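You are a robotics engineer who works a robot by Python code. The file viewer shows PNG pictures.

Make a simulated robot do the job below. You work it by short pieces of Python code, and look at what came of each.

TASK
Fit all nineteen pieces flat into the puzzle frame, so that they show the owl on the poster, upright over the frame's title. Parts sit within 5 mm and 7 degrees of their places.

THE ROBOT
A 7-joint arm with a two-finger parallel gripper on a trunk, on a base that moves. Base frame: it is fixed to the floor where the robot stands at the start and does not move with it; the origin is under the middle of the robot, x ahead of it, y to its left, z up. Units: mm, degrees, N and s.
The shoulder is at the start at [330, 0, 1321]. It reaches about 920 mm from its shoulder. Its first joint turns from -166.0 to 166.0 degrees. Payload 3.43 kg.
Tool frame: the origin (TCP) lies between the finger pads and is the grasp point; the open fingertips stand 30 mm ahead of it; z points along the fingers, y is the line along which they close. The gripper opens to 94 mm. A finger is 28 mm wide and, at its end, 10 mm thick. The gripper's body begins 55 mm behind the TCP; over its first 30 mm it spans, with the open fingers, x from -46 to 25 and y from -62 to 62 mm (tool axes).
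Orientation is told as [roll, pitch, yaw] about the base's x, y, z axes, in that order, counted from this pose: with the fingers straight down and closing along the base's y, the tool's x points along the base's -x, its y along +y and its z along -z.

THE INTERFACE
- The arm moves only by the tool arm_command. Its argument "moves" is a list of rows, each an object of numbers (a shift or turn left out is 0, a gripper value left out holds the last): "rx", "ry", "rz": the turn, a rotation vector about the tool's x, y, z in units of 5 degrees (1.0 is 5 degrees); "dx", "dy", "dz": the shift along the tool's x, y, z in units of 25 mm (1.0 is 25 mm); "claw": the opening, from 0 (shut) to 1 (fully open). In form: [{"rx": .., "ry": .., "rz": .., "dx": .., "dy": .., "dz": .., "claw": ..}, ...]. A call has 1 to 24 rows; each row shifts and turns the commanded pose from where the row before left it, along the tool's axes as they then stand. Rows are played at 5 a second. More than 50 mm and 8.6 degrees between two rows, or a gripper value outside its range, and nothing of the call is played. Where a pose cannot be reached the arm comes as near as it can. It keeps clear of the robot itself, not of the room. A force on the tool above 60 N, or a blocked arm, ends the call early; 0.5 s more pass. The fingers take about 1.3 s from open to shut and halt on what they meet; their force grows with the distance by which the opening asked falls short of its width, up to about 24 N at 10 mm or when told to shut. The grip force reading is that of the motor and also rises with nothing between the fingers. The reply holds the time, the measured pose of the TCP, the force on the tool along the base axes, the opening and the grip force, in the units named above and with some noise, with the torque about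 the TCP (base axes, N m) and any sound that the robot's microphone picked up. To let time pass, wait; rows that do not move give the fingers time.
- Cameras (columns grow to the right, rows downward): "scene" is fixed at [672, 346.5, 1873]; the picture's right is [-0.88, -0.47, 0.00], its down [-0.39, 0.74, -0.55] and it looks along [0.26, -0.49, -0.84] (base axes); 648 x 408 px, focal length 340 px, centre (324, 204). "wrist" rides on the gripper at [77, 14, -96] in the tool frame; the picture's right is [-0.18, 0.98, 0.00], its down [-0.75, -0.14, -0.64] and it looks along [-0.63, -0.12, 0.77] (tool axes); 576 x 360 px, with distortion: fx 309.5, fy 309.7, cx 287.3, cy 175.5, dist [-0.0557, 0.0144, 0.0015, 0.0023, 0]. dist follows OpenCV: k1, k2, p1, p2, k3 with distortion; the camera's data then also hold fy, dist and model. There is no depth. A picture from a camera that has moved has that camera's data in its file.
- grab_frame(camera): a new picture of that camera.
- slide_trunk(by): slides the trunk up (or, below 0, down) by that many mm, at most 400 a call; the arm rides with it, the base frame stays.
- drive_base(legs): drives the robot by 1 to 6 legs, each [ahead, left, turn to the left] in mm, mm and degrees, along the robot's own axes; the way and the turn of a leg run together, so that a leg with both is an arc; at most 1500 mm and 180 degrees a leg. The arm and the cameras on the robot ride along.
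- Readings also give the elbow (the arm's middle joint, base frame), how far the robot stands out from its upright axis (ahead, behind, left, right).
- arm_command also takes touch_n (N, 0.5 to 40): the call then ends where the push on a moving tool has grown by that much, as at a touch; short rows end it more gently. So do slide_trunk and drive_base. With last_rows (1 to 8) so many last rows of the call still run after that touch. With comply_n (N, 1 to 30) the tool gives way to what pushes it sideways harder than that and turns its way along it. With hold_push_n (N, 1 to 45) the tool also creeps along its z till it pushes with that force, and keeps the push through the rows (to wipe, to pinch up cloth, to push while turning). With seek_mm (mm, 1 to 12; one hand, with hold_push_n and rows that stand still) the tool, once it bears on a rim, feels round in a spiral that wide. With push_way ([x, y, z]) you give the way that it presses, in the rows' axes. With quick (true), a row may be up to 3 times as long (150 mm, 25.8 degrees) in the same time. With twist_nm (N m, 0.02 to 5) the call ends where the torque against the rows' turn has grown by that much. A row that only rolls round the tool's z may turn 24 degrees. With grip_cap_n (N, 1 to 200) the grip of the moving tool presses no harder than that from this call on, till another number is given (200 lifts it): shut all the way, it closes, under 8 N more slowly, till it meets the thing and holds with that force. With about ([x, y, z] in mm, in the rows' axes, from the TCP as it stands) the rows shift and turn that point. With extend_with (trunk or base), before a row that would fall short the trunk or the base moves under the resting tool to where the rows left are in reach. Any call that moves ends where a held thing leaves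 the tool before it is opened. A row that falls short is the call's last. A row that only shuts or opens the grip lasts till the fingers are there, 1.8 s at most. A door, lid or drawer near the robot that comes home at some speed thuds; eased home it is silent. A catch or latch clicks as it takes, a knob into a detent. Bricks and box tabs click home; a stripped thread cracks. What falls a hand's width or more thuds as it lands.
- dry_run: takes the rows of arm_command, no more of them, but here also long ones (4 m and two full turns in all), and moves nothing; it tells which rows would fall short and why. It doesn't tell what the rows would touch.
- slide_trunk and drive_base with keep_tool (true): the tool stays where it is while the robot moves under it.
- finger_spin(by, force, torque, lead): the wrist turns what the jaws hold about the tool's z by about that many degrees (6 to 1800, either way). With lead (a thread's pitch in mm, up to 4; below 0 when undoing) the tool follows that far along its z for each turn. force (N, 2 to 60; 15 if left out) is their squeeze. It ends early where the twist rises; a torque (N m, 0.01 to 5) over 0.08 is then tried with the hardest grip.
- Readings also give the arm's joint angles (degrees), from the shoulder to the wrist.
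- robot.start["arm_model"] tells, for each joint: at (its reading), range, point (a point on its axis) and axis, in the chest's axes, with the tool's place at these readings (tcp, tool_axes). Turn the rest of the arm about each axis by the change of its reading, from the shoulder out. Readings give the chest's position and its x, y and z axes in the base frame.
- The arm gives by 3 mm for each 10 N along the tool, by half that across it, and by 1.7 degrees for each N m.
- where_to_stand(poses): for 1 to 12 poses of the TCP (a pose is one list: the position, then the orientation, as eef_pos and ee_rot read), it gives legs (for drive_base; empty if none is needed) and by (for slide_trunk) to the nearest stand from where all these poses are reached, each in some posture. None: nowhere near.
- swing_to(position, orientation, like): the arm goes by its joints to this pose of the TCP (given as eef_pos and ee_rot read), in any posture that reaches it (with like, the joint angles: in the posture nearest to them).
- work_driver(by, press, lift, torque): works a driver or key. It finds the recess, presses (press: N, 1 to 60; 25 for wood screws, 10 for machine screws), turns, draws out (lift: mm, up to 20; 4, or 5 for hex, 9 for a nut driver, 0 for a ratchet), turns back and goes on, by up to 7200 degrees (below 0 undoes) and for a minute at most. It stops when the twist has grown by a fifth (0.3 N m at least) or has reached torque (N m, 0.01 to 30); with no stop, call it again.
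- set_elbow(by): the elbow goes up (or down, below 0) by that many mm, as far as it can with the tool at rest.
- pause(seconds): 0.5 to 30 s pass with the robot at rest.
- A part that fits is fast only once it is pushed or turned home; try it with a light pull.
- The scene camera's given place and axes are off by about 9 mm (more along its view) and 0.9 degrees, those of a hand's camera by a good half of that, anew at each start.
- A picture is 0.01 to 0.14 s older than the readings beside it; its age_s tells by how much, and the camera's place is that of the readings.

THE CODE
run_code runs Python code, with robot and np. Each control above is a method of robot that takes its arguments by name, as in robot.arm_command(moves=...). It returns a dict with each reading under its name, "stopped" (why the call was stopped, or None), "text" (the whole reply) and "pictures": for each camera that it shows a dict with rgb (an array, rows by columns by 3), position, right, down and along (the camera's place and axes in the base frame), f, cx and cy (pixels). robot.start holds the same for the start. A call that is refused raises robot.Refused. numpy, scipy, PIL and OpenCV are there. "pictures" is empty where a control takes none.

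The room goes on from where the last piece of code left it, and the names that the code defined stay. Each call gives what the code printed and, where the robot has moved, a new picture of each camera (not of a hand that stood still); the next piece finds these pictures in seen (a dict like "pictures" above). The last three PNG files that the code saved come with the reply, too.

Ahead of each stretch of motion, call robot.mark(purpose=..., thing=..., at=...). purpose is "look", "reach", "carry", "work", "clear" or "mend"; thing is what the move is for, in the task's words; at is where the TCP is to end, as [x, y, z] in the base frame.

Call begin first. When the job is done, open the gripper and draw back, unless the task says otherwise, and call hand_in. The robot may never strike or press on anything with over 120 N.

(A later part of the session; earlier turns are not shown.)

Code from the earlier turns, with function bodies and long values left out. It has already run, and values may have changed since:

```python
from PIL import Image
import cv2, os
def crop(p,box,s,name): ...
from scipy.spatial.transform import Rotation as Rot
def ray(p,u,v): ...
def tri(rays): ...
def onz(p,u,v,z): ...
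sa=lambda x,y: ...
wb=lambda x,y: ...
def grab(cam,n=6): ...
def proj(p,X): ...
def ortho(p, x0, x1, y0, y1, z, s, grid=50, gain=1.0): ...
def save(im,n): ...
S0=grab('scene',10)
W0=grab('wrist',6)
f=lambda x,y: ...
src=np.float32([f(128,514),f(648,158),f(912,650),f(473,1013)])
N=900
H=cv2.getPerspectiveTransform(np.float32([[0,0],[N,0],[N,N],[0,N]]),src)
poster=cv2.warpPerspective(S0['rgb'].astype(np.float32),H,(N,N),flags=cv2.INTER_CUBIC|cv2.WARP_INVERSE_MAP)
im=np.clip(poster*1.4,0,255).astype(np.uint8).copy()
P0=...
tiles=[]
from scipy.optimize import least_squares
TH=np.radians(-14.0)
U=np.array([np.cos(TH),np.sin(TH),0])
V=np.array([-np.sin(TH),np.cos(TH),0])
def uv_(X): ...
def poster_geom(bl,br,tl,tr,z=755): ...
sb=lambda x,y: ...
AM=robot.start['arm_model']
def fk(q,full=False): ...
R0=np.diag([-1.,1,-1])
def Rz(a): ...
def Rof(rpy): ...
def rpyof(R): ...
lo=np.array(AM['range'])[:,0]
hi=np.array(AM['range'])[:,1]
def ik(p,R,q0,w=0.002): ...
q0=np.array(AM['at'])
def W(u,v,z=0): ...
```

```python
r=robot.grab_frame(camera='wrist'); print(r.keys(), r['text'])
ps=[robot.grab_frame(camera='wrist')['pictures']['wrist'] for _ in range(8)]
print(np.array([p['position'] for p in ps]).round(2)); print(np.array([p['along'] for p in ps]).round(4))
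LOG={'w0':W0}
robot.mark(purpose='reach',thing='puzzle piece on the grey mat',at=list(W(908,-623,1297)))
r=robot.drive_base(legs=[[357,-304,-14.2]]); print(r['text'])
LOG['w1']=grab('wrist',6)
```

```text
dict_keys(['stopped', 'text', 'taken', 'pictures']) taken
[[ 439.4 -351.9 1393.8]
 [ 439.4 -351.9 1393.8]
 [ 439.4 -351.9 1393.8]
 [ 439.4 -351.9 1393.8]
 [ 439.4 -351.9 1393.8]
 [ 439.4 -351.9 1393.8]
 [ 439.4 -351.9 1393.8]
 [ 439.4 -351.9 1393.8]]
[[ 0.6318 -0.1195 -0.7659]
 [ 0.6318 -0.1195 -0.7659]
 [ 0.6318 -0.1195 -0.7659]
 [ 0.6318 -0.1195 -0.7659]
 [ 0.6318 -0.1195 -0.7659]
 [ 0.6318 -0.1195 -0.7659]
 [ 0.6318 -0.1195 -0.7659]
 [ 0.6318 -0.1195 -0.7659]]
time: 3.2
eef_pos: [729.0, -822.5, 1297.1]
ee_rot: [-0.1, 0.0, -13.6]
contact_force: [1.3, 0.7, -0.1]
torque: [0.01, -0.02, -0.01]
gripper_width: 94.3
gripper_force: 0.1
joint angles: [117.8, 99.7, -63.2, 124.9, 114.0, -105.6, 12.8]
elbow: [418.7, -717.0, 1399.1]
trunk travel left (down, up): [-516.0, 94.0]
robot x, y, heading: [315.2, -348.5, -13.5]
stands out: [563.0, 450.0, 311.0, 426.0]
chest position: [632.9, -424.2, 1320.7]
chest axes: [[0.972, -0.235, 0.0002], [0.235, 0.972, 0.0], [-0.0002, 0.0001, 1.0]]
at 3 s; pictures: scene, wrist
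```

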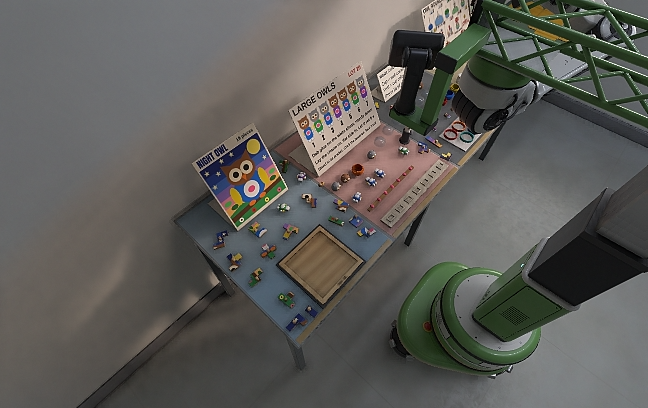

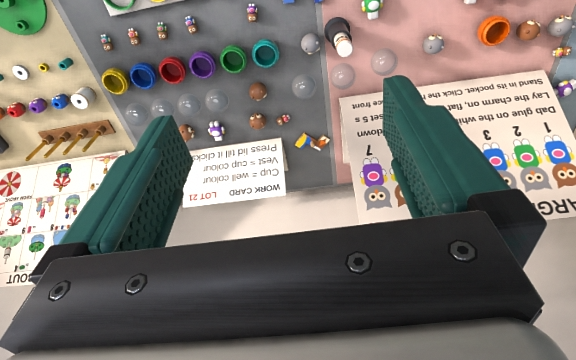

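```python
W1=LOG['w1']
crop(W1,(230,0,400,180),6,'a.png')
save(ortho(W1,950,1150,-1020,-780,765,5,50),'b.png')
# nominal mount from readings
Rt=Rof(r['ee_rot']); pt=np.array(r['eef_pos'])
print(Rt.T@(W1['position']-pt), Rt.T@W1['right'],Rt.T@W1['down'],Rt.T@W1['along'])
Rt=Rof(robot.start['ee_rot']); pt=np.array(robot.start['eef_pos'])
print(Rt.T@(W0['position']-pt), Rt.T@W0['right'],Rt.T@W0['down'],Rt.T@W0['along'])
print(robot.dry_run(moves=[{'dz':1}]))
```

```text
[ 75.98667329  12.82638507 -97.62253494] [-0.18458741  0.98275559 -0.00331524] [-0.75319929 -0.14350405 -0.64195052] [-0.63146483 -0.11586411  0.76680339]
[ 78.18175282  11.46297406 -97.07349665] [-1.84384157e-01  9.82823309e-01  5.43624131e-04] [-0.75498747 -0.14118642 -0.6403685 ] [-0.62933026 -0.11839712  0.76810145]
{'stopped': None, 'text': 'every row is in reach', 'every row is in reach': '', 'pictures': {}}
at 3 s; pictures: scene, wrist, a.png, b.png
```

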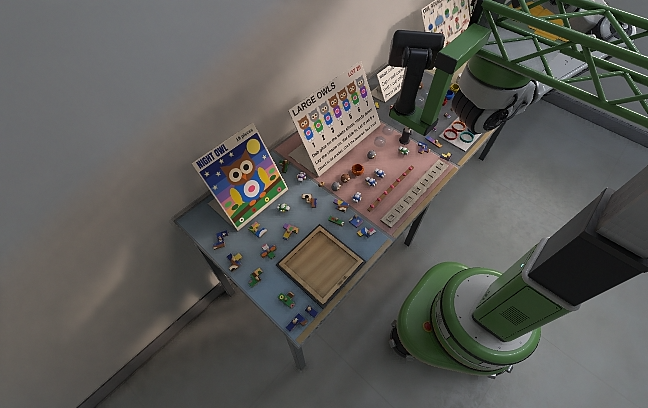

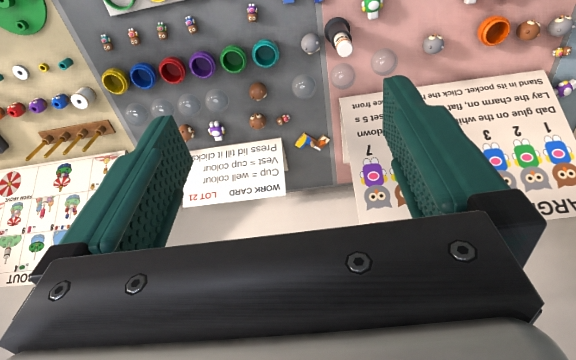

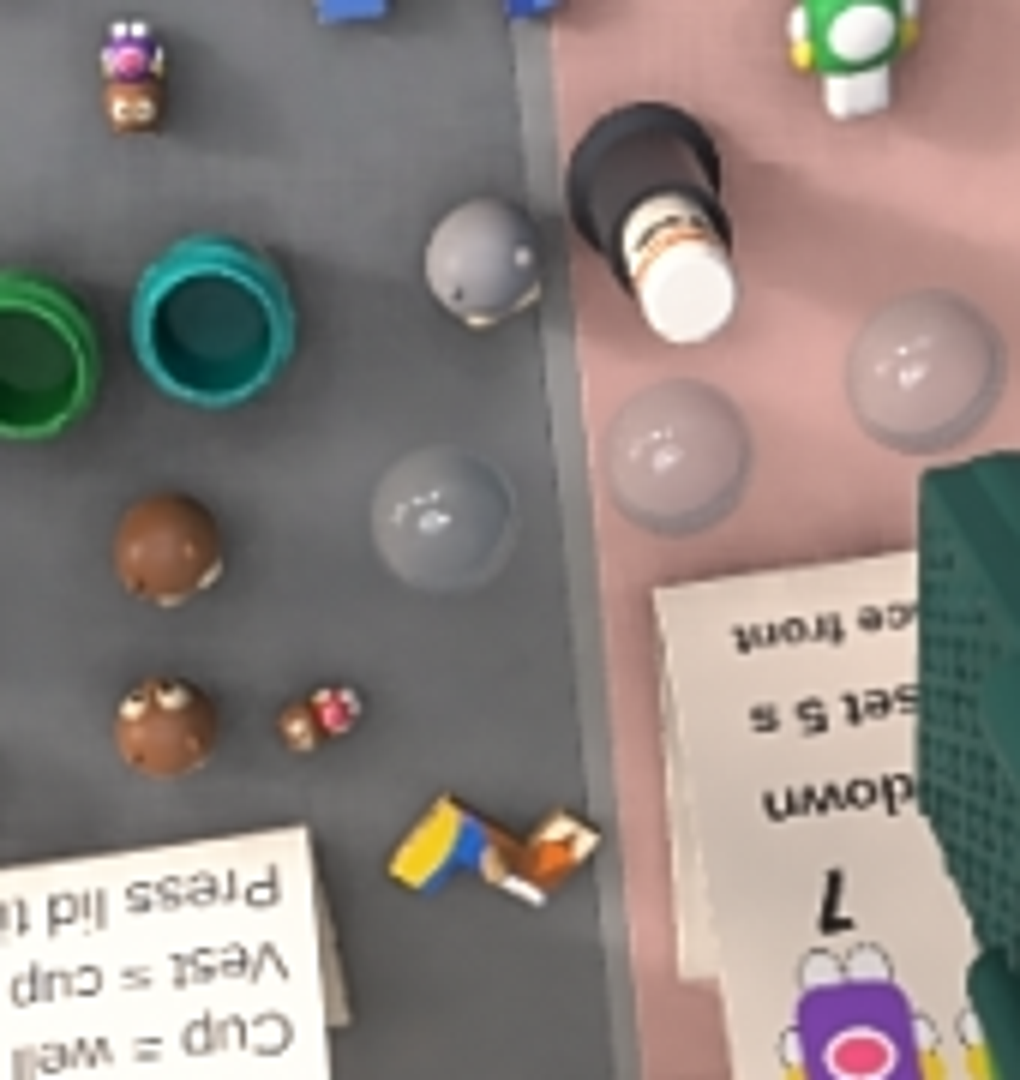

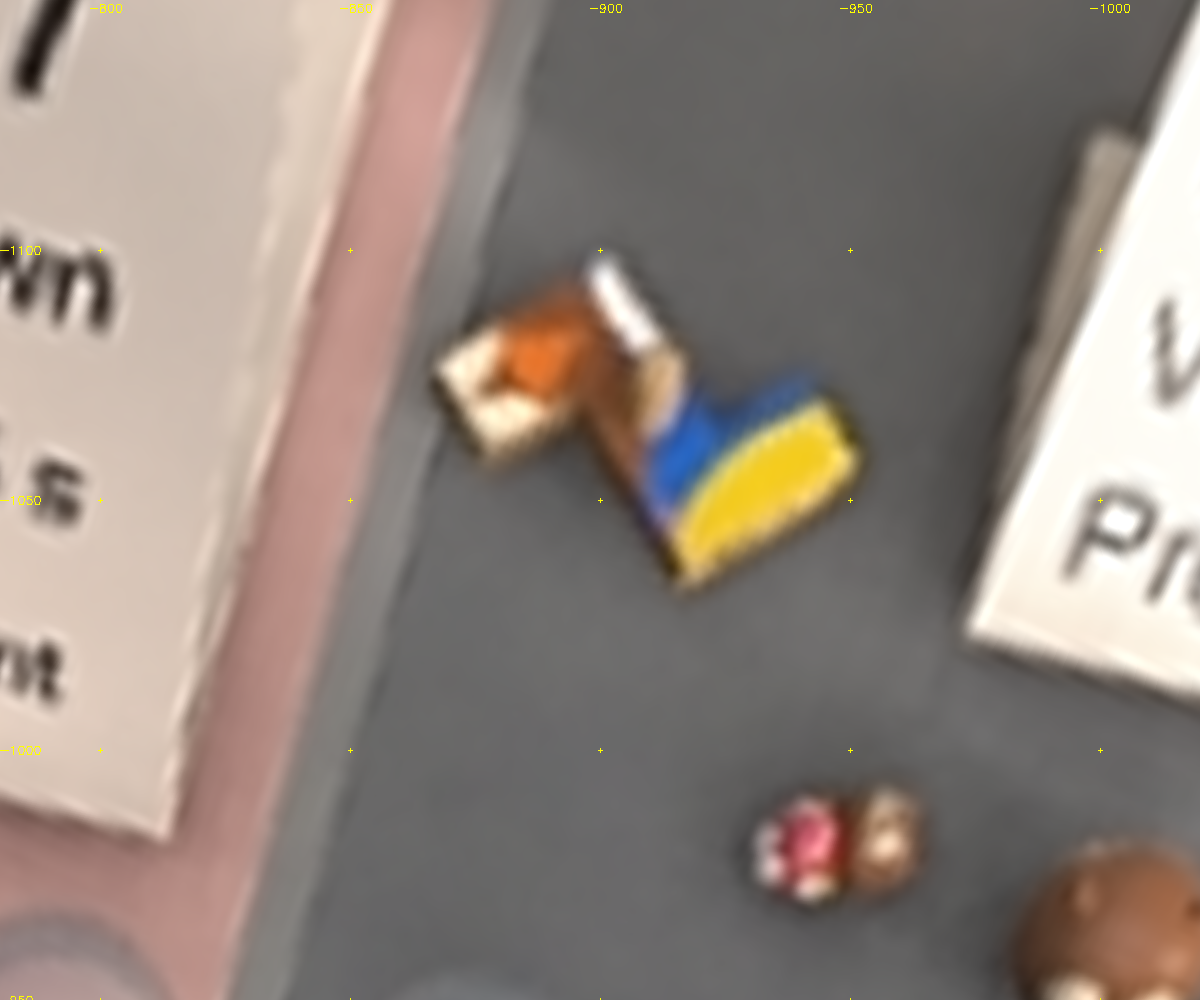

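```python
from scipy.spatial.transform import Slerp
def orth(M):
    u,s,vt=np.linalg.svd(M); return u@vt
MT=np.array([76.8,14.4,-96.]); MR=orth(np.array([[-0.1845,0.9828,0],[-0.754,-0.1416,-0.6412],[-0.630,-0.1183,0.7674]]).T)
def camR(p): return orth(np.array([p['right'],p['down'],p['along']]).T)
def tool_of(p):
    R=camR(p)@MR.T; return np.array(p['position'])-R@MT,R
READ=[]
def now(r=None):
    p=robot.grab_frame(camera='wrist')['pictures']['wrist']
    if r is not None and 'eef_pos' in r: READ.append((r['eef_pos'],r['ee_rot'],p['position'].copy(),camR(p)))
    return tool_of(p)
def rows_from(p0,Ra,poses,claws=None):
    rows=[];p=np.array(p0,float);R=Ra
    for i,(q,Q) in enumerate(poses):
        d=R.T@(q-p)/25; w=np.degrees(Rot.from_matrix(R.T@Q).as_rotvec())/5
        row=dict(dx=float(d[0]),dy=float(d[1]),dz=float(d[2]),rx=float(w[0]),ry=float(w[1]),rz=float(w[2]))
        if claws is not None and claws[i] is not None: row['claw']=float(claws[i])
        rows.append(row);p=q;R=Q
    return rows
def show(r):
    p,R=now(r)
    print('t',r['time'],'stop',r['stopped'],'eef',r['eef_pos'],r['ee_rot'],'| cam',p.round(2),rpyof(R).round(2),'F',r['contact_force'],'T',r['torque'],'w',r['gripper_width'],r['gripper_force'],'q',r['joint angles'],'el',r['elbow'],'chest',r['chest position'])
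    known=('time','eef_pos','ee_rot','contact_force','torque','gripper_width','gripper_force','joint angles','elbow','trunk travel','robot x','stands out','chest')
    for l in r['text'].split('\n'):
        if not l.startswith(known): print('   >>',l)
k16,e=tri([ray(S0,*sb(437,637)),ray(W0,428/4-.5,40+335/4-.5)]); print(k16,e,uv_(k16))
print(tool_of(W0)[0],rpyof(tool_of(W0)[1]),tool_of(W1)[0],rpyof(tool_of(W1)[1]))
print(onz(W0,428/4-.5,40+335/4-.5,780))
robot.mark(purpose='reach',thing='straight puzzle piece (left edge)',at=[735,-828,880])
r=robot.slide_trunk(by=-130); show(r); LOG['w2']=grab('wrist',6)
p,R=now()
tgt=np.array([735,-828,890.]); Q=Rof([0,0,-14])
n=8; s=(1-np.cos(np.pi*np.arange(1,n+1)/n))/2; s=0.5*s+0.5*np.arange(1,n+1)/n
sl=Slerp([0,1],Rot.from_matrix([R,Q]))
poses=[(p+(tgt-p)*a,sl(min(a,1)).as_matrix()) for a in s]
rows=rows_from(p,R,poses,[0.45]*n)
print(robot.dry_run(moves=rows)['text'])
r=robot.arm_command(moves=rows); show(r); LOG['w3']=grab('wrist',6)
```

```text
[ 732.40051139 -865.27823683  731.71016842] [1.8, 1.8] [ 920. -662.  732.]
[ 516.40150491 -366.45026242 1297.98424918] [-0.01932149 -0.13363551 -0.08770754] [ 729.64066522 -823.96373279 1298.80343521] [  0.07680033  -0.09141127 -13.59812806]
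[ 712.26751619 -829.7394037   780.        ]
t 5.5 stop None eef [729.8, -821.6, 1169.0] [-0.1, 0.0, -13.6] | cam [ 729.36 -823.3  1168.71] [ -0.02  -0.23 -13.54] F [-0.1, 0.2, -0.7] T [-0.01, 0.0, 0.0] w 94.3 0.0 q [117.8, 99.6, -63.3, 124.9, 113.9, -105.5, 12.7] el [420.4, -716.3, 1270.1] chest [634.0, -423.0, 1191.7]
every row is in reach
t 7.5 stop None eef [734.9, -824.6, 889.5] [0.2, 0.1, -14.0] | cam [ 733.47 -825.41  889.89] [  0.11   0.13 -13.99] F [-0.1, -0.3, 0.4] T [-0.02, 0.01, -0.01] w 42.7 0.1 q [119.4, 82.3, -102.8, 130.3, 75.9, -85.5, 12.8] el [410.5, -718.9, 1132.0] chest [633.7, -424.2, 1188.4]
   >> joints allow a turn about the tool's z of: [170.0, -190.0]
at 7 s; pictures: scene, wrist
```

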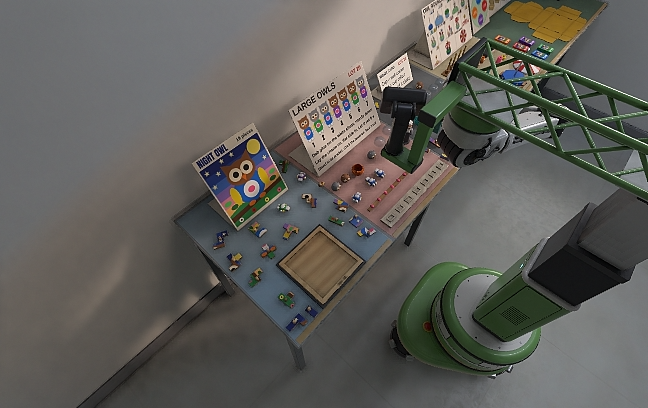

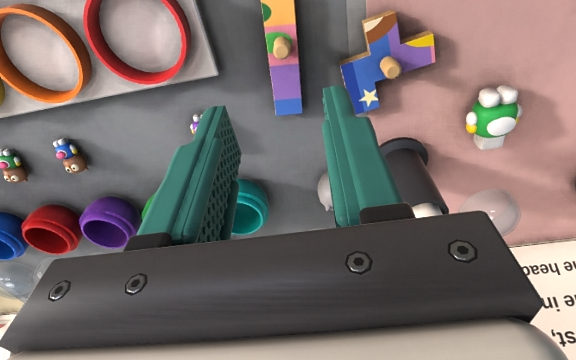

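```python
W2=LOG['w2'];W3=LOG['w3']
crop(W3,(240,0,450,130),6,'a.png')
crop(W2,(0,0,576,360),2,'b.png')
save(ortho(W3,680,830,-880,-720,765,7,25),'c.png')
```

```text
at 7 s; pictures: a.png, b.png, c.png
```

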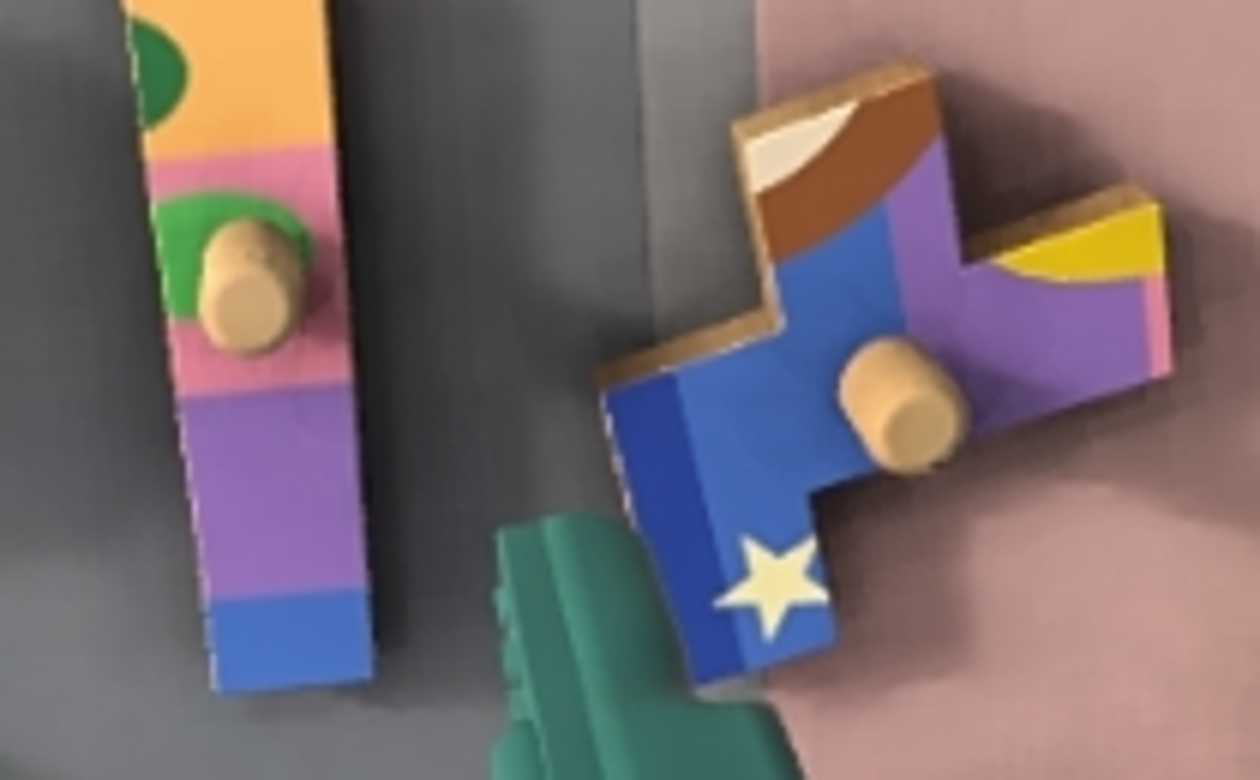

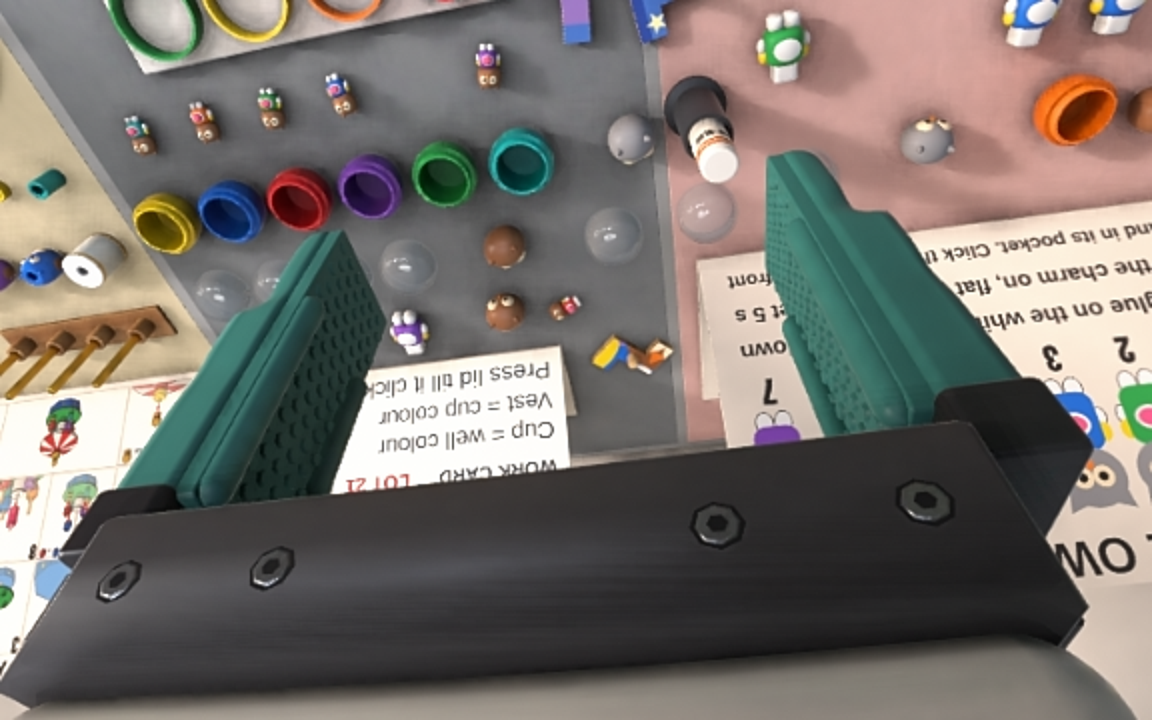

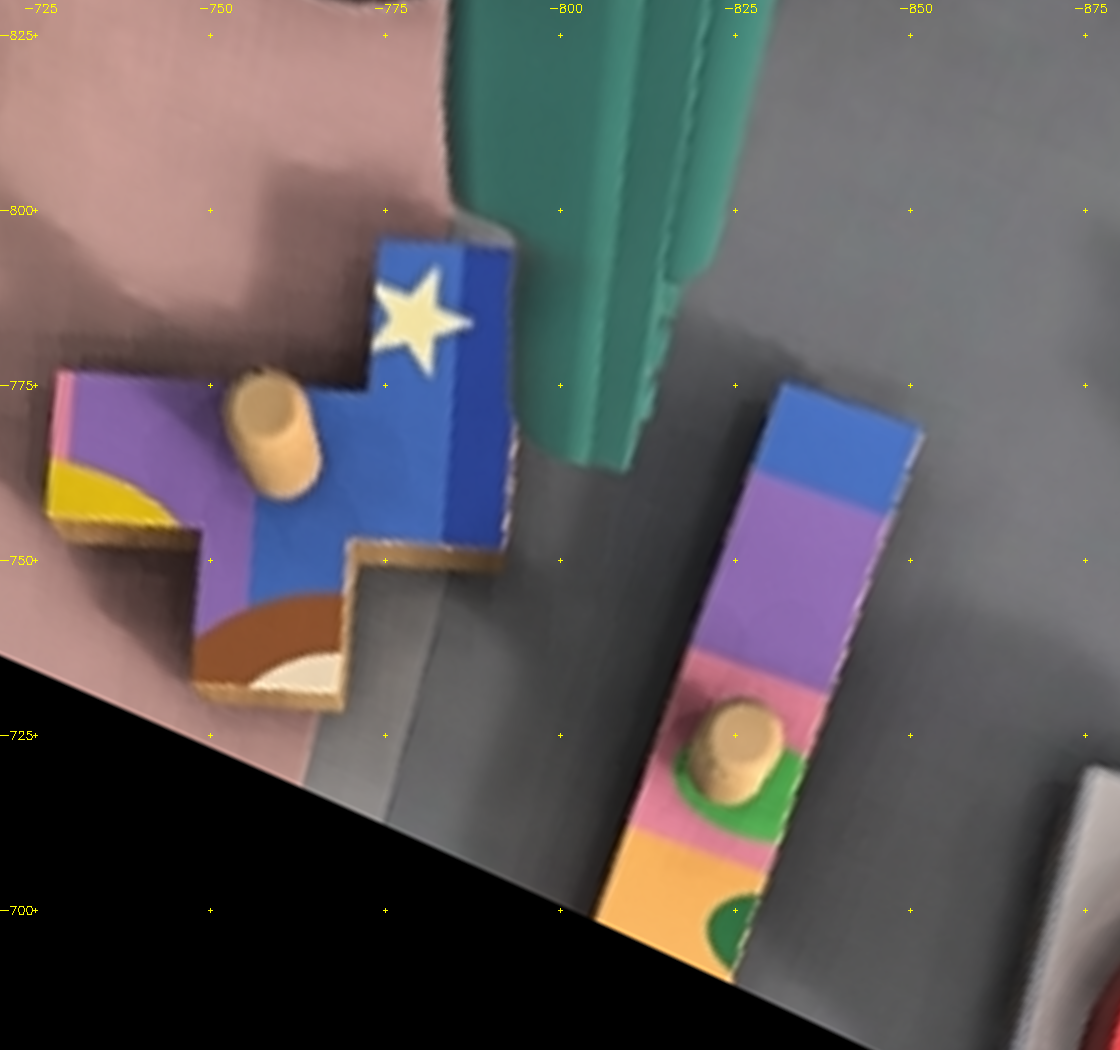

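```python
w0=lambda x,y:(x/4-.5,40+y/4-.5); w1=lambda x,y:(230+x/6-.5,y/6-.5); w2=lambda x,y:(x/2-.5,y/2-.5); w3=lambda x,y:(240+x/6-.5,y/6-.5)
print(tri([ray(W0,*w0(434,404)),ray(W1,*w1(320,23)),ray(W2,*w2(563,44)),ray(W3,*w3(215,693))]))
print(tri([ray(W0,*w0(470,403)),ray(W1,*w1(389,16)),ray(W2,*w2(591,41)),ray(W3,*w3(373,680))]))
print(tri([ray(W2,*w2(656,22)),ray(W3,*w3(775,585))]))
print(tri([ray(W0,*w0(545,402)),ray(W3,*w3(775,585))]))
crop(W3,(170,80,260,200),9,'a.png')
crop(W3,(300,70,390,190),9,'b.png')
a=Image.fromarray(W2['rgb'].astype(np.uint8)); 
x=np.hstack([np.array(a.crop((130,100,210,220)).resize((640,960),Image.BICUBIC)),np.array(a.crop((365,60,445,180)).resize((640,960),Image.BICUBIC))]); save(x*1.5,'c.png')
```

```text
(array([ 755.80103815, -845.49107507,  788.25680553]), [3.5, 1.5, 0.9, 1.4])
(array([ 762.97971155, -827.13308045,  784.28158909]), [4.6, 2.1, 1.0, 2.7])
(array([ 769.35232698, -780.63550889,  792.11587837]), [0.6, 0.6])
(array([ 768.83690058, -780.90349033,  786.40408432]), [3.3, 3.3])
at 7 s; pictures: a.png, b.png, c.png
```

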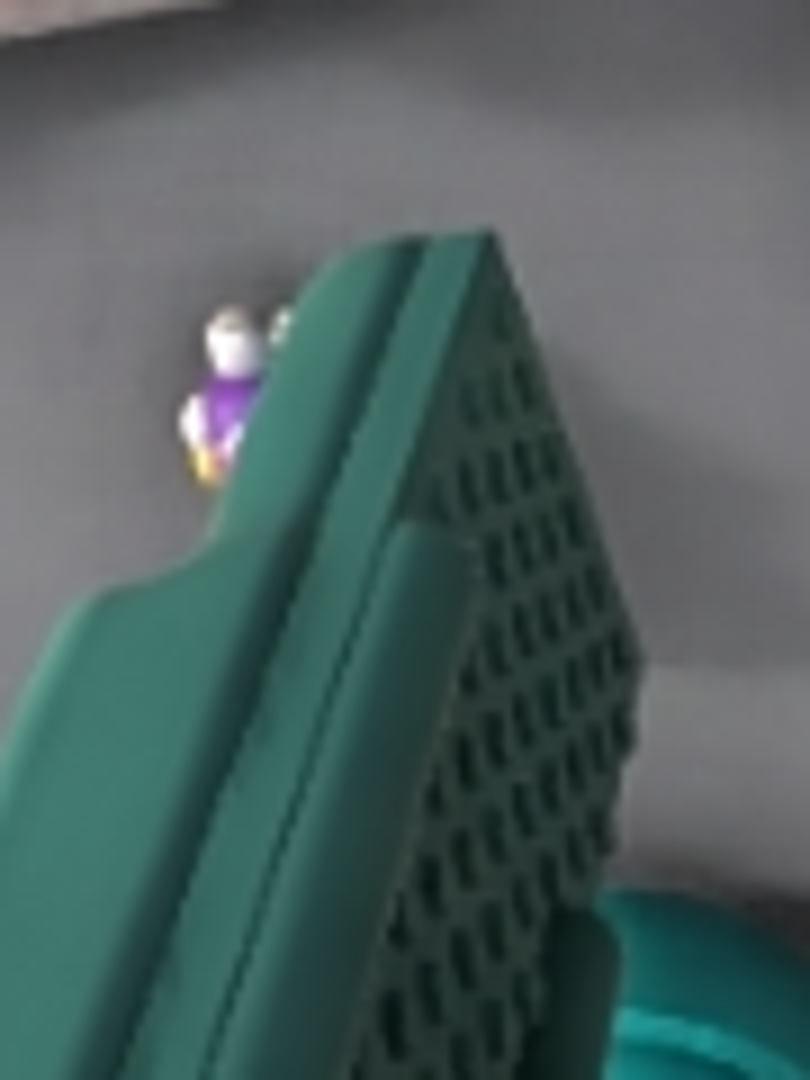

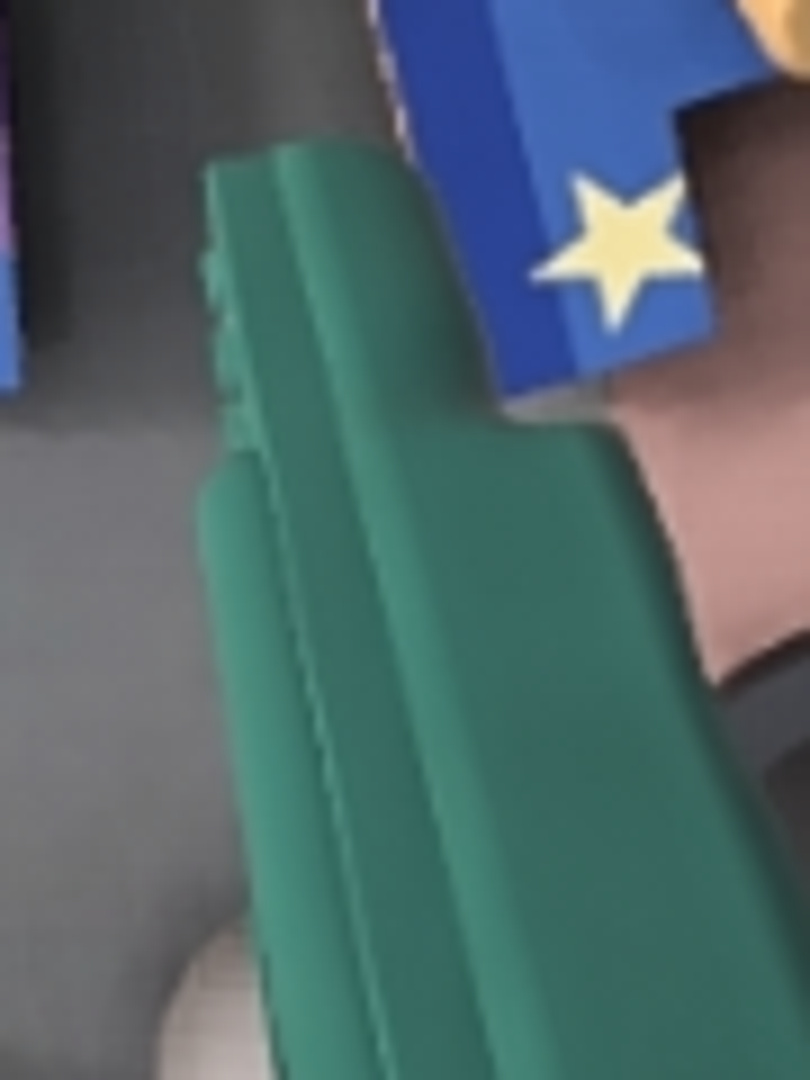

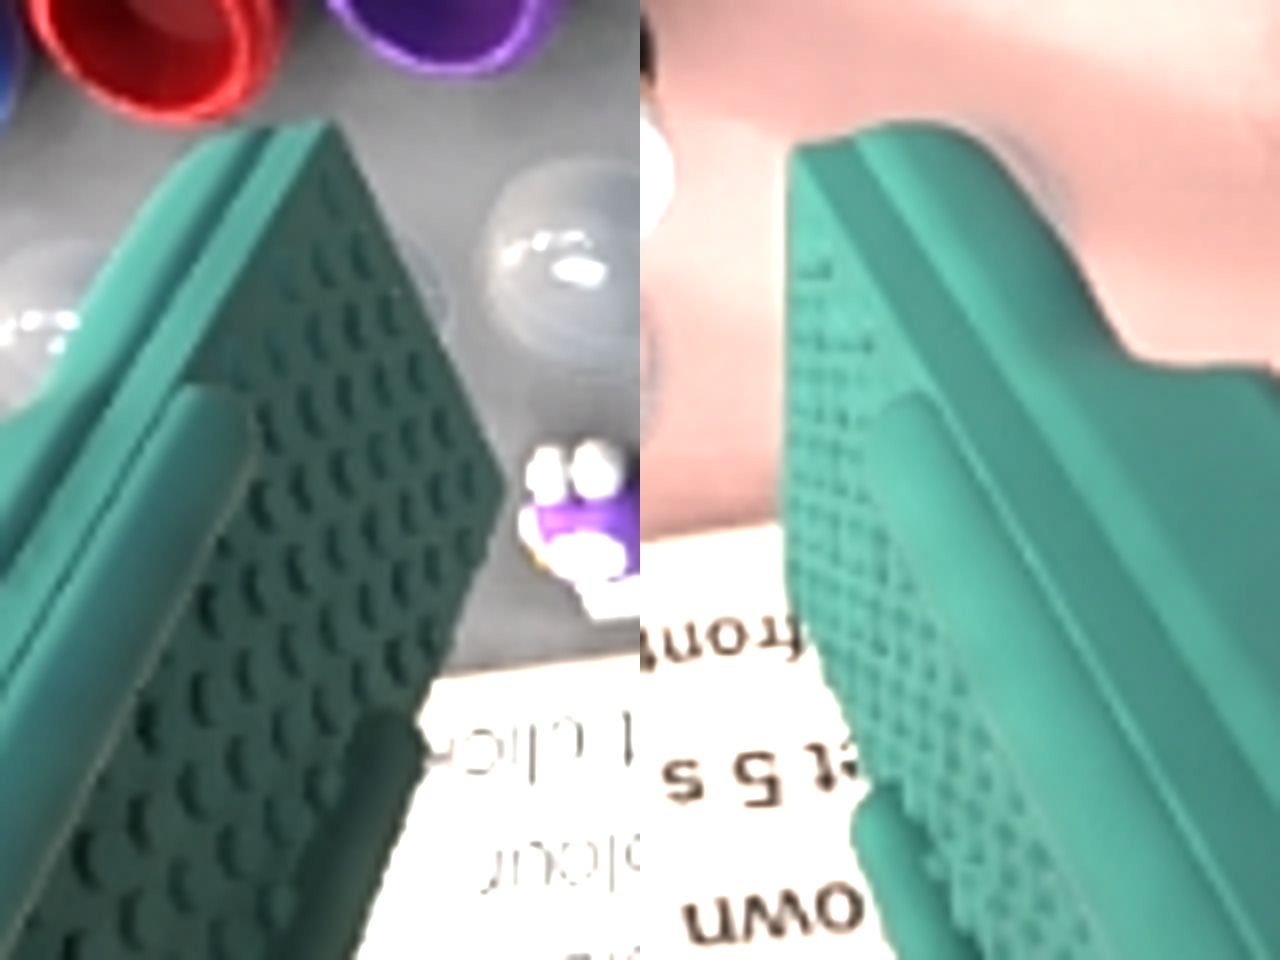

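```python
KK=np.array([[309.5,0,287.3],[0,309.7,175.5],[0,0,1]]); DD=np.array(W0['dist'],float)
def pcam(Xc):
    x=Xc[...,0]/Xc[...,2];y=Xc[...,1]/Xc[...,2];k1,k2,p1,p2,k3=DD; r2=x*x+y*y; g=1+k1*r2+k2*r2*r2
    return np.stack([309.5*(x*g+2*p1*x*y+p2*(r2+2*x*x))+287.3,309.7*(y*g+p1*(r2+2*y*y)+2*p2*x*y)+175.5],-1)
FO=[((14,-21.35,30),(170+494/9-.5,80+230/9-.5)),((-14,-21.35,30),(170+645/9-.5,80+655/9-.5)),((14,21.35,30),(300+207/9-.5,70+162/9-.5)),
    ((14,-47.15,30),(130+333/8-.5,100+119/8-.5)),((-14,-47.15,30),(130+505/8-.5,100+487/8-.5)),((14,47.15,30),(365+150/8-.5,60+150/8-.5)),((-14,47.15,30),(365+143/8-.5,60+582/8-.5))]
FX=np.array([a for a,b in FO],float);FU=np.array([b for a,b in FO])
print((pcam((FX-MT)@MR)-FU).round(1))
def res(x):
    R=MR@Rot.from_rotvec(np.radians(x[3:6])).as_matrix()
    X=FX.copy(); X[:,1]+=np.sign(X[:,1])*x[6]; X[:,0]+=np.sign(X[:,0])*x[7]
    return np.r_[((pcam((X-MT-x[:3])@R)-FU)/0.4).ravel(),x[:3]/3,x[3:6]/0.4,x[6]/1,x[7]/1]
s=least_squares(res,np.zeros(8)); print(s.x.round(2),s.fun.round(1))
# feature matches on ortho views
sift=cv2.SIFT_create(contrastThreshold=0.02)
def hand_mask(p):
    im=p['rgb'].astype(np.uint8); hsv=cv2.cvtColor(im,cv2.COLOR_RGB2HSV)
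    m=np.zeros(im.shape[:2],np.uint8)
    cv2.fillPoly(m,[np.array([[0,330],[28,270],[40,240],[250,228],[360,205],[470,185],[530,180],[560,230],[560,360],[0,360]])],255)
    g=((hsv[...,0]>70)&(hsv[...,0]<98)&(hsv[...,1]>55)).astype(np.uint8)*255
    g=cv2.morphologyEx(g,cv2.MORPH_CLOSE,np.ones((3,3),np.uint8)); g=cv2.morphologyEx(g,cv2.MORPH_OPEN,np.ones((3,3),np.uint8))
    n,lab=cv2.connectedComponents(g|m); m=(lab==lab[350,280]).astype(np.uint8)*255
    return cv2.dilate(m,np.ones((5,5),np.uint8))
def feats(p,box,z,s):
    x0,x1,y0,y1=box
    im=ortho(p,*box,z,s,0); q=dict(p); q['rgb']=np.repeat((255-hand_mask(p))[...,None],3,2); m=ortho(q,*box,z,s,0)[...,0]
    m=cv2.erode((m>250).astype(np.uint8),np.ones((9,9),np.uint8))
    k,d=sift.detectAndCompute(cv2.cvtColor(im,cv2.COLOR_RGB2GRAY),m)
    P=np.array([a.pt for a in k]); X=np.stack([x1-(P[:,1]+.5)/s,y1-(P[:,0]+.5)/s,np.full(len(P),z)],1)
    return X,proj(p,X),d
def match(pa,pb,box,z=780,s=1.5,tol=35):
    Xa,ua,da=feats(pa,box,z,s);Xb,ub,db=feats(pb,box,z,s)
    out=[]
    for m,n in cv2.BFMatcher().knnMatch(da,db,k=2):
        if m.distance<0.75*n.distance and np.linalg.norm(Xa[m.queryIdx]-Xb[m.trainIdx])<tol: out.append((ua[m.queryIdx],ub[m.trainIdx]))
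    return out
box=(550,1250,-1300,-300); MM={}
for a,b in [('w0','w1'),('w0','w2'),('w0','w3'),('w1','w2'),('w1','w3'),('w2','w3')]:
    MM[a,b]=match(LOG[a],LOG[b],box); print(a,b,len(MM[a,b]))
```

```text
[[11.4  8.3]
 [10.2  9.1]
 [ 6.8  9.7]
 [11.9  8.4]
 [11.2  8.3]
 [ 5.6  9.1]
 [ 5.4  8.5]]
[-4.59  3.    0.22 -0.32  0.17 -0.28  0.67 -0.43] [ 0.4 -0.9 -0.7  1.6  0.   1.2  0.2 -0.3  0.1 -0.2 -0.2 -0.3  0.2 -1.
 -1.5  1.   0.1 -0.8  0.4 -0.7  0.7 -0.4]
w0 w1 7
w0 w2 8
w0 w3 12
w1 w2 249
w1 w3 7
w2 w3 15
at 7 s; pictures: none, as the robot has not moved
```

```python
def undist(uv): 
    uv=np.asarray(uv,float); x=cv2.undistortPointsIter(uv.reshape(-1,1,2),KK,DD,None,None,(cv2.TERM_CRITERIA_COUNT,20,0))[:,0]; return np.c_[x,np.ones(len(x))]
names=['w0','w1','w2','w3']
TP={n:tool_of(LOG[n]) for n in names}
EE={'w0':(robot.start['eef_pos'],robot.start['ee_rot']),'w1':([729.0,-822.5,1297.1],[-0.1,0,-13.6]),'w2':READ[0][:2],'w3':READ[1][:2]}
for n in names:
    p,R=TP[n]; TP[n]=((p+np.array(EE[n][0]))/2,orth(R+Rof(EE[n][1])))
MM['w0','w3']+= [(w0(434,404),w3(215,693)),(w0(470,403),w3(373,680)),(w0(545,402),w3(775,585))]
MM['w2','w3']+= [(w2(563,44),w3(215,693)),(w2(591,41),w3(373,680)),(w2(656,22),w3(775,585))]
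MU={k:(undist([a for a,b in v]),undist([b for a,b in v])) for k,v in MM.items()}
def cams(x):
    Rm=MR@Rot.from_rotvec(np.radians(x[3:6])).as_matrix(); tm=MT+x[:3]; out={}
    for i,n in enumerate(names):
        e=x[8+6*i:14+6*i]; p,R=TP[n]; R=Rot.from_rotvec(np.radians(e[3:])).as_matrix()@R; out[n]=(p+e[:3]+R@tm,R@Rm)
    return out
def res2(x):
    C=cams(x); o=[res(x[:8])]
    for (a,b),(ua,ub) in MU.items():
        da=ua@C[a][1].T; db=ub@C[b][1].T; t=C[b][0]-C[a][0]; t/=np.linalg.norm(t)
        na=np.cross(t,da); nb=np.cross(t,db)
        e=np.sum(na*db,1)/np.sqrt(np.sum(na*na,1)+np.sum(nb*nb,1))*310/0.4
        o.append(np.sign(e)*np.sqrt(2*np.log1p(e*e/2)))
    o.append((x[8:].reshape(-1,6)/np.array([.6,.6,.6,.08,.08,.08])).ravel())
    return np.concatenate(o)
s2=least_squares(res2,np.r_[s.x,np.zeros(24)]); print(s2.x[:8].round(2),s2.x[8:].reshape(-1,6).round(2),np.sqrt(np.diag(np.linalg.inv(s2.jac.T@s2.jac)))[:8].round(2),np.sqrt(np.mean(s2.fun**2)))
C=cams(s2.x)
def mk(p,c): 
    q=dict(p); q['position']=c[0]; q['right'],q['down'],q['along']=c[1].T; return q
Q={n:mk(LOG[n],C[n]) for n in names}
print(tri([ray(Q['w0'],*w0(434,404)),ray(Q['w1'],*w1(320,23)),ray(Q['w2'],*w2(563,44)),ray(Q['w3'],*w3(215,693))]))
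print(tri([ray(Q['w0'],*w0(470,403)),ray(Q['w1'],*w1(389,16)),ray(Q['w2'],*w2(591,41)),ray(Q['w3'],*w3(373,680))]))
print(tri([ray(Q['w0'],*w0(545,402)),ray(Q['w2'],*w2(656,22)),ray(Q['w3'],*w3(775,585))]))
zs=[]
for k in [('w0','w3'),('w2','w3'),('w0','w2'),('w1','w3')]:
    for a,b in MM[k]:
        X,e=tri([ray(Q[k[0]],*a),ray(Q[k[1]],*b)]); zs.append((k[0]+k[1],int(X[0]),int(X[1]),round(float(X[2]),1),e[0]))
print(zs)
save(ortho(Q['w3'],690,810,-860,-720,785,8,20),'c.png')
```

```text
[-4.21  3.23  0.43 -0.5   0.11 -0.26  0.68 -0.41] [[-0.05 -0.18  0.08 -0.05  0.01 -0.  ]
 [ 0.17  0.28 -0.01  0.05 -0.    0.  ]
 [-0.   -0.08  0.13 -0.01 -0.03 -0.02]
 [-0.12 -0.02 -0.2   0.    0.   -0.  ]] [0.47 0.29 0.68 0.12 0.1  0.09 0.21 0.11] 0.9871179780024547
(array([ 765.23562101, -844.13501143,  788.94828519]), [0.8, 0.4, 0.7, 1.0])
(array([ 772.43503033, -825.78371057,  784.74104631]), [0.4, 0.9, 0.3, 0.7])
(array([ 779.12502713, -778.79203615,  786.42332923]), [0.2, 0.4, 0.3])
[('w0w3', 743, -753, 786.7, 0.2), ('w0w3', 743, -754, 787.0, 0.2), ('w0w3', 756, -823, 788.1, 0.6), ('w0w3', 748, -861, 790.7, 2.8), ('w0w3', 689, -917, 792.1, 0.8), ('w0w3', 663, -924, 790.8, 0.1), ('w0w3', 663, -924, 790.8, 0.1), ('w0w3', 664, -903, 818.7, 1.3), ('w0w3', 731, -1003, 786.1, 0.1), ('w0w3', 712, -1013, 781.5, 0.1), ('w0w3', 760, -1005, 788.4, 1.3), ('w0w3', 737, -1002, 795.4, 0.3), ('w0w3', 764, -843, 790.5, 0.8), ('w0w3', 772, -826, 783.7, 0.3), ('w0w3', 779, -778, 786.2, 0.1), ('w2w3', 814, -699, 797.6, 0.3), ('w2w3', 827, -701, 801.9, 0.2), ('w2w3', 803, -716, 822.3, 1.6), ('w2w3', 829, -716, 793.8, 0.1), ('w2w3', 847, -745, 772.0, 0.3), ('w2w3', 779, -772, 785.9, 0.3), ('w2w3', 772, -773, 787.1, 0.0), ('w2w3', 776, -774, 786.3, 0.0), ('w2w3', 769, -827, 784.9, 0.2), ('w2w3', 714, -1011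, 785.4, 0.2), ('w2w3', 727, -1012, 790.7, 0.2), ('w2w3', 733, -1011, 793.7, 0.1), ('w2w3', 727, -1034, 772.2, 10.2), ('w2w3', 790, -1017, 808.3, 2.3), ('w2w3', 789, -1024, 804.8, 7.1), ('w2w3', 765, -844, 785.1, 0.4), ('w2w3', 771, -825, 786.5, 0.1), ('w2w3', 778, -778, 788.8, 0.1), ('w0w2', 1067, -520, 810.0, 0.3), ('w0w2', 761, -909, 791.9, 0.1), ('w0w2', 763, -1010, 784.7, 1.1), ('w0w2', 722, -1020, 785.8, 0.2), ('w0w2', 877, -1031, 792.6, 1.3), ('w0w2', 867, -1067, 790.8, 0.1), ('w0w2', 932, -1074, 790.9, 0.3), ('w0w2', 999, -1150, 830.7, 0.2), ('w1w3', 828, -717, 794.6, 0.0), ('w1w3', 860, -734, 784.5, 0.3), ('w1w3', 725, -1002, 785.2, 0.8), ('w1w3', 723, -1005, 786.6, 0.0), ('w1w3', 714, -1009, 786.6, 0.0), ('w1w3', 793, -1016, 808.5, 0.4), ('w1w3', 789, -1043, 799.0, 1.8)]
at 7 s; pictures: c.png
```

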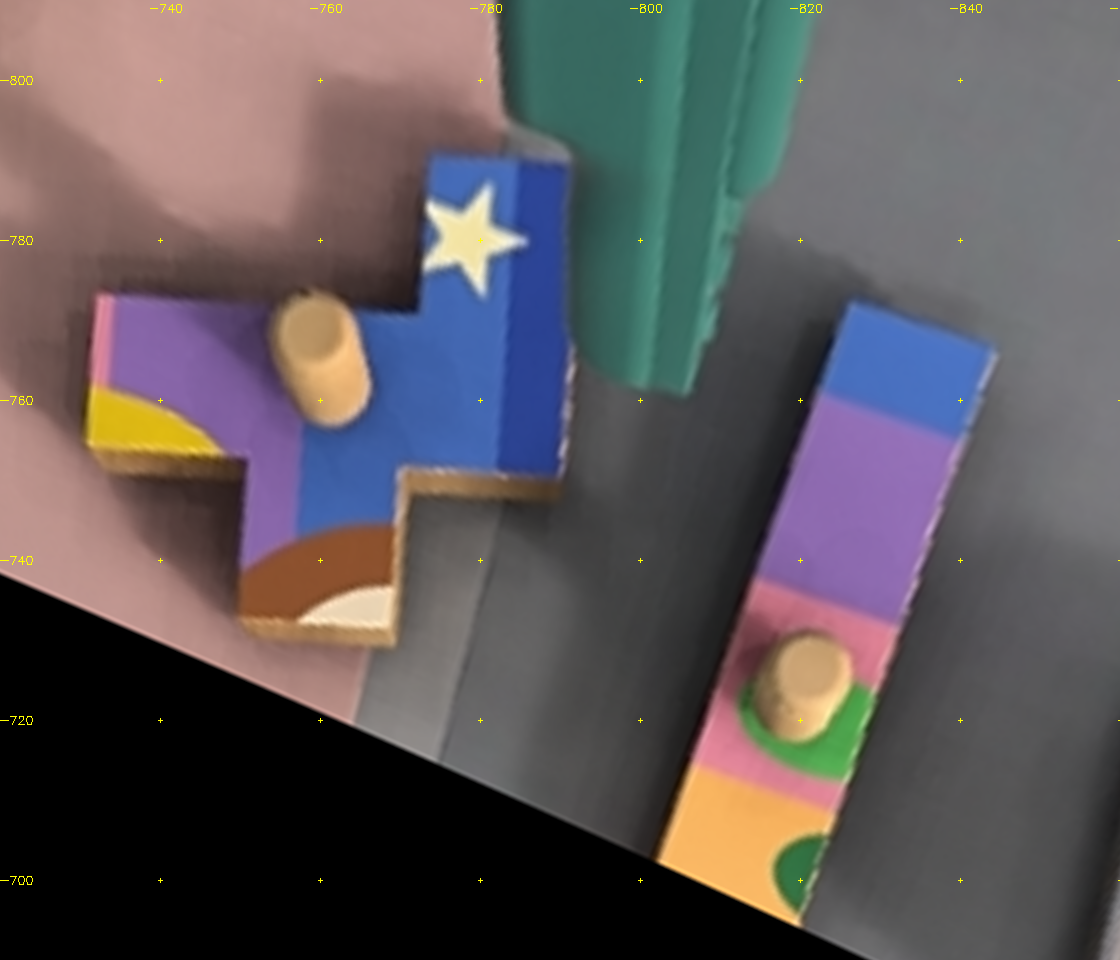

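```python
from scipy.ndimage import map_coordinates, gaussian_filter1d
CAL=s2.x[:6].copy()
def mount(): return MT+CAL[:3], MR@Rot.from_rotvec(np.radians(CAL[3:6])).as_matrix()
def campic(p,pose):
    t,Rm=mount(); q=mk(p,(pose[0]+pose[1]@t,pose[1]@Rm)); q['pose']=pose; return q
PC={0:([(0,0),(1,0),(1,1),(1,2),(2,2)],(1,1)),1:([(0,6),(1,6),(2,6),(1,7),(2,5)],(1,6)),2:([(8,8),(7,8),(7,7),(6,7)],(7,7)),
3:([(8,5),(8,6),(8,7),(7,6)],(8,6)),4:([(0,1),(0,2)],(0,2)),5:([(0,3),(0,4),(0,5),(1,5)],(0,4)),6:([(6,4),(7,3),(7,4),(7,5),(8,4)],(7,4)),
7:([(5,1),(6,1),(6,2),(6,3),(5,3)],(6,2)),8:([(4,8),(5,8),(6,8),(5,7),(5,6)],(5,7)),9:([(8,0),(7,0),(7,1),(7,2)],(7,0)),
10:([(1,3),(1,4),(2,3),(2,4),(3,3)],(2,3)),11:([(3,5),(3,6),(4,5),(4,6),(4,7)],(3,6)),12:([(8,1),(8,2),(8,3)],(8,2)),13:([(2,7),(2,8),(3,7),(3,8)],(2,8)),
14:([(6,6),(6,5),(5,5),(5,4)],(5,5)),15:([(2,0),(2,1),(3,1),(3,2),(4,1)],(3,1)),16:([(3,0),(4,0),(5,0),(6,0)],(5,0)),17:([(0,7),(0,8),(1,8)],(0,8)),18:([(5,2),(4,2),(4,3),(4,4),(3,4)],(4,3))}
G=-np.ones((9,9),int)
for k,(cs,kn) in PC.items():
    for c in cs: assert G[c]<0,(k,c); G[c]=k
print(G)
CELL=20.;GAP=0.45;ZT=785.5;TK=8.;KH=13.5
def edges(k,gap=None):
    # list of (start,end,normal) in piece frame (a=up,b=left), origin at knob cell centre
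    gap=GAP if gap is None else gap
    cs,(kr,kc)=PC[k]; S={(kr-r,kc-c) for r,c in cs}; E=[]
    for (i,j) in S:
        for n in((1,0),(-1,0),(0,1),(0,-1)):
            if (i+n[0],j+n[1]) in S: continue
            t=(-n[1],n[0]); m=np.array([i,j])*CELL+np.array(n)*(CELL/2-gap); ends=[]
            for sg in(-1,1):
                nb=(i+sg*t[0],j+sg*t[1]); L=CELL/2-gap if nb not in S else (CELL/2+gap if (nb[0]+n[0],nb[1]+n[1]) in S else CELL/2)
                ends.append(m+sg*L*np.array(t))
            E.append((ends[0],ends[1],np.array(n,float)))
    return E
def R2(a): a=np.radians(a); return np.array([[np.cos(a),-np.sin(a)],[np.sin(a),np.cos(a)]])
def samples(E,step=2.0,m=1.8):
    P=[];N=[]
    for a,b,n in E:
        L=np.linalg.norm(b-a)
        for s_ in np.linspace(m,L-m,max(2,int(L/step))): P.append(a+(b-a)*s_/L);N.append(n)
    return np.array(P),np.array(N)
def profile(q,P,N,z,ts):
    T=np.c_[-N[:,1],N[:,0]]; acc=0
    for o in(-.7,0,.7):
        X=P[:,None]+N[:,None]*ts[None,:,None]+T[:,None]*o; uv=proj(q,np.concatenate([X,np.full(X.shape[:2]+(1,),z)],-1))
        acc=acc+cv2.remap(q['rgb'].astype(np.float32),uv[...,0].astype(np.float32),uv[...,1].astype(np.float32),cv2.INTER_CUBIC)
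    ok=(uv[...,0]>2).all(1)&(uv[...,0]<573).all(1)&(uv[...,1]>2).all(1)&(uv[...,1]<357).all(1)
    if 'mask' in q: ok&=~(map_coordinates(q['mask'],[uv[...,1],uv[...,0]],order=0,mode='nearest')>0).any(1)
    return acc/3,ok
def find_edges(q,P,N,z,rng,thr=25):
    ts=np.arange(-rng-.3,rng+.31,.1); pr,ok=profile(q,P,N,z,ts)
    g=np.linalg.norm(gaussian_filter1d(pr,1.8,axis=1,order=1,mode='nearest'),axis=2)/.1
    off=np.zeros(len(P));st=np.zeros(len(P))
    for i in range(len(P)):
        a=g[i]; pk=[j for j in range(3,len(a)-3) if a[j]>=a[j-1] and a[j]>a[j+1] and a[j]>thr]
        if not pk: ok[i]=False; continue
        j=max(pk,key=lambda j:np.sqrt(a[j])*np.exp(-(ts[j]/rng)**2)); d=0.5*(a[j-1]-a[j+1])/(a[j-1]-2*a[j]+a[j+1])
        off[i]=ts[j]+.1*d; st[i]=a[j]
    return off,ok,st
def knob_hidden(q,P,z,kn):
    c=np.array(q['position']); h=np.zeros(len(P),bool)
    for kx in kn:
        for hh in np.linspace(0,KH,6):
            X=P+(c[:2]-P)*hh/(c[2]-z); h|=np.linalg.norm(X-kx,axis=1)<6.8
    return h
def fit_piece(q,k,x0,z=None,free=(),rngs=(3,2,1.2,.8,.8),knobs=(),verbose=True):
    z=ZT if z is None else z; x=np.array(x0,float); gap=GAP; c=np.array(q['position'])
    for rng in rngs:
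        p,n=samples(edges(k,gap)); P=x[:2]+p@R2(x[2]).T; N=n@R2(x[2]).T
        off,ok,st=find_edges(q,P,N,z,rng); ok&=~knob_hidden(q,P,z,[x[:2]]+list(knobs))
        wall=np.sum((c[:2]-P)*N,1)/(c[2]-z)*TK; px=(c[2]-z)/310
        w=np.where((wall>0.05)&(wall<2.2*px),.25,1.)*ok*np.clip(st/80,.3,1)
        d=P-x[:2]; cols=[N[:,0],N[:,1],np.radians(1)*(d[:,0]*N[:,1]-d[:,1]*N[:,0])]
        if 'gap' in free: cols.append(-np.ones(len(P)))
        if 'z' in free: cols.append(np.sum((P-c[:2])*N,1)/(c[2]-z))
        A=np.array(cols).T; dx=np.zeros(A.shape[1])
        for it in range(8):
            e=off-A@dx; ww=w/(1+(e/(rng*.25))**2); Hh=A.T@(A*ww[:,None])+np.eye(len(dx))*.02; dx=np.linalg.solve(Hh,A.T@(ww*off))
        x+=dx[:3]
        if 'gap' in free: gap+=dx[3]
        if 'z' in free: z+=dx[-1]
    e=off-A@dx; rms=np.sqrt(np.sum(ww*e*e)/max(ww.sum(),1e-9)); sd=np.sqrt(np.diag(np.linalg.inv(Hh)))*.25
    if verbose: print('piece',k,x.round(2),'z %.1f gap %.2f rms %.2f n %d/%d'%(z,gap,rms,(ok&(abs(e)<.35)).sum(),ok.sum()),'sd',sd.round(2))
    return dict(x=x,z=z,gap=gap,pts=(P+N*off[:,None])[ok],rms=rms,sd=sd,n=int((ok&(abs(e)<.35)).sum()))
def view(q,cx,cy,z,half=50,s=9,fits=(),polys=(),gain=1.1):
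    im=ortho(q,cx-half,cx+half,cy-half,cy+half,z,s,20,gain)
    tp=lambda X:(int(round(((cy+half-X[1])*s-.5)*8)),int(round(((cx+half-X[0])*s-.5)*8)))
    for k,F in fits:
        x=F['x']
        for a,b,n in edges(k): cv2.line(im,tp(x[:2]+R2(x[2])@a),tp(x[:2]+R2(x[2])@b),(255,0,0),1,cv2.LINE_AA,3)
        cv2.circle(im,tp(x[:2]),int(5*s*8),(255,0,0),1,cv2.LINE_AA,3)
        for X in F.get('pts',[]): cv2.circle(im,tp(X),10,(0,255,255),-1,cv2.LINE_AA,3)
    for pl,col in polys:
        for a,b in pl: cv2.line(im,tp(a),tp(b),col,1,cv2.LINE_AA,3)
    return im
e=s2.x[26:32]; pose3=(TP['w3'][0]+e[:3],TP['w3'][1])
q=campic(W3,pose3); q['mask']=hand_mask(W3)
F15=fit_piece(q,15,[761.5,-760.5,-92],free=('gap','z')); F15=fit_piece(q,15,F15['x'],free=('gap',))
F16=fit_piece(q,16,[722,-819.6,-19],free=('gap',))
save(view(q,750,-790,ZT,65,8,[(15,F15),(16,F16)]),'a.png'); print(pose3[0])
```

```text
[[ 0  4  4  5  5  5  1 17 17]
 [ 0  0  0 10 10  5  1  1 17]
 [15 15  0 10 10  1  1 13 13]
 [16 15 15 10 18 11 11 13 13]
 [16 15 18 18 18 11 11 11  8]
 [16  7 18  7 14 14  8  8  8]
 [16  7  7  7  6 14 14  2  8]
 [ 9  9  9  6  6  6  3  2  2]
 [ 9 12 12 12  6  3  3  3  2]]
piece 15 [ 760.68 -761.46  -93.77] z 787.2 gap 0.56 rms 0.11 n 82/94 sd [0.23 0.08 0.11 0.06 0.49]
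piece 15 [ 761.44 -761.29  -93.91] z 785.5 gap 0.40 rms 0.13 n 77/94 sd [0.05 0.07 0.11 0.04]
piece 16 [ 722.12 -819.15  -18.93] z 785.5 gap 0.29 rms 0.09 n 79/80 sd [0.1  0.05 0.09 0.03]
[ 734.06841386 -825.02595739  889.49273578]
at 7 s; pictures: a.png
```

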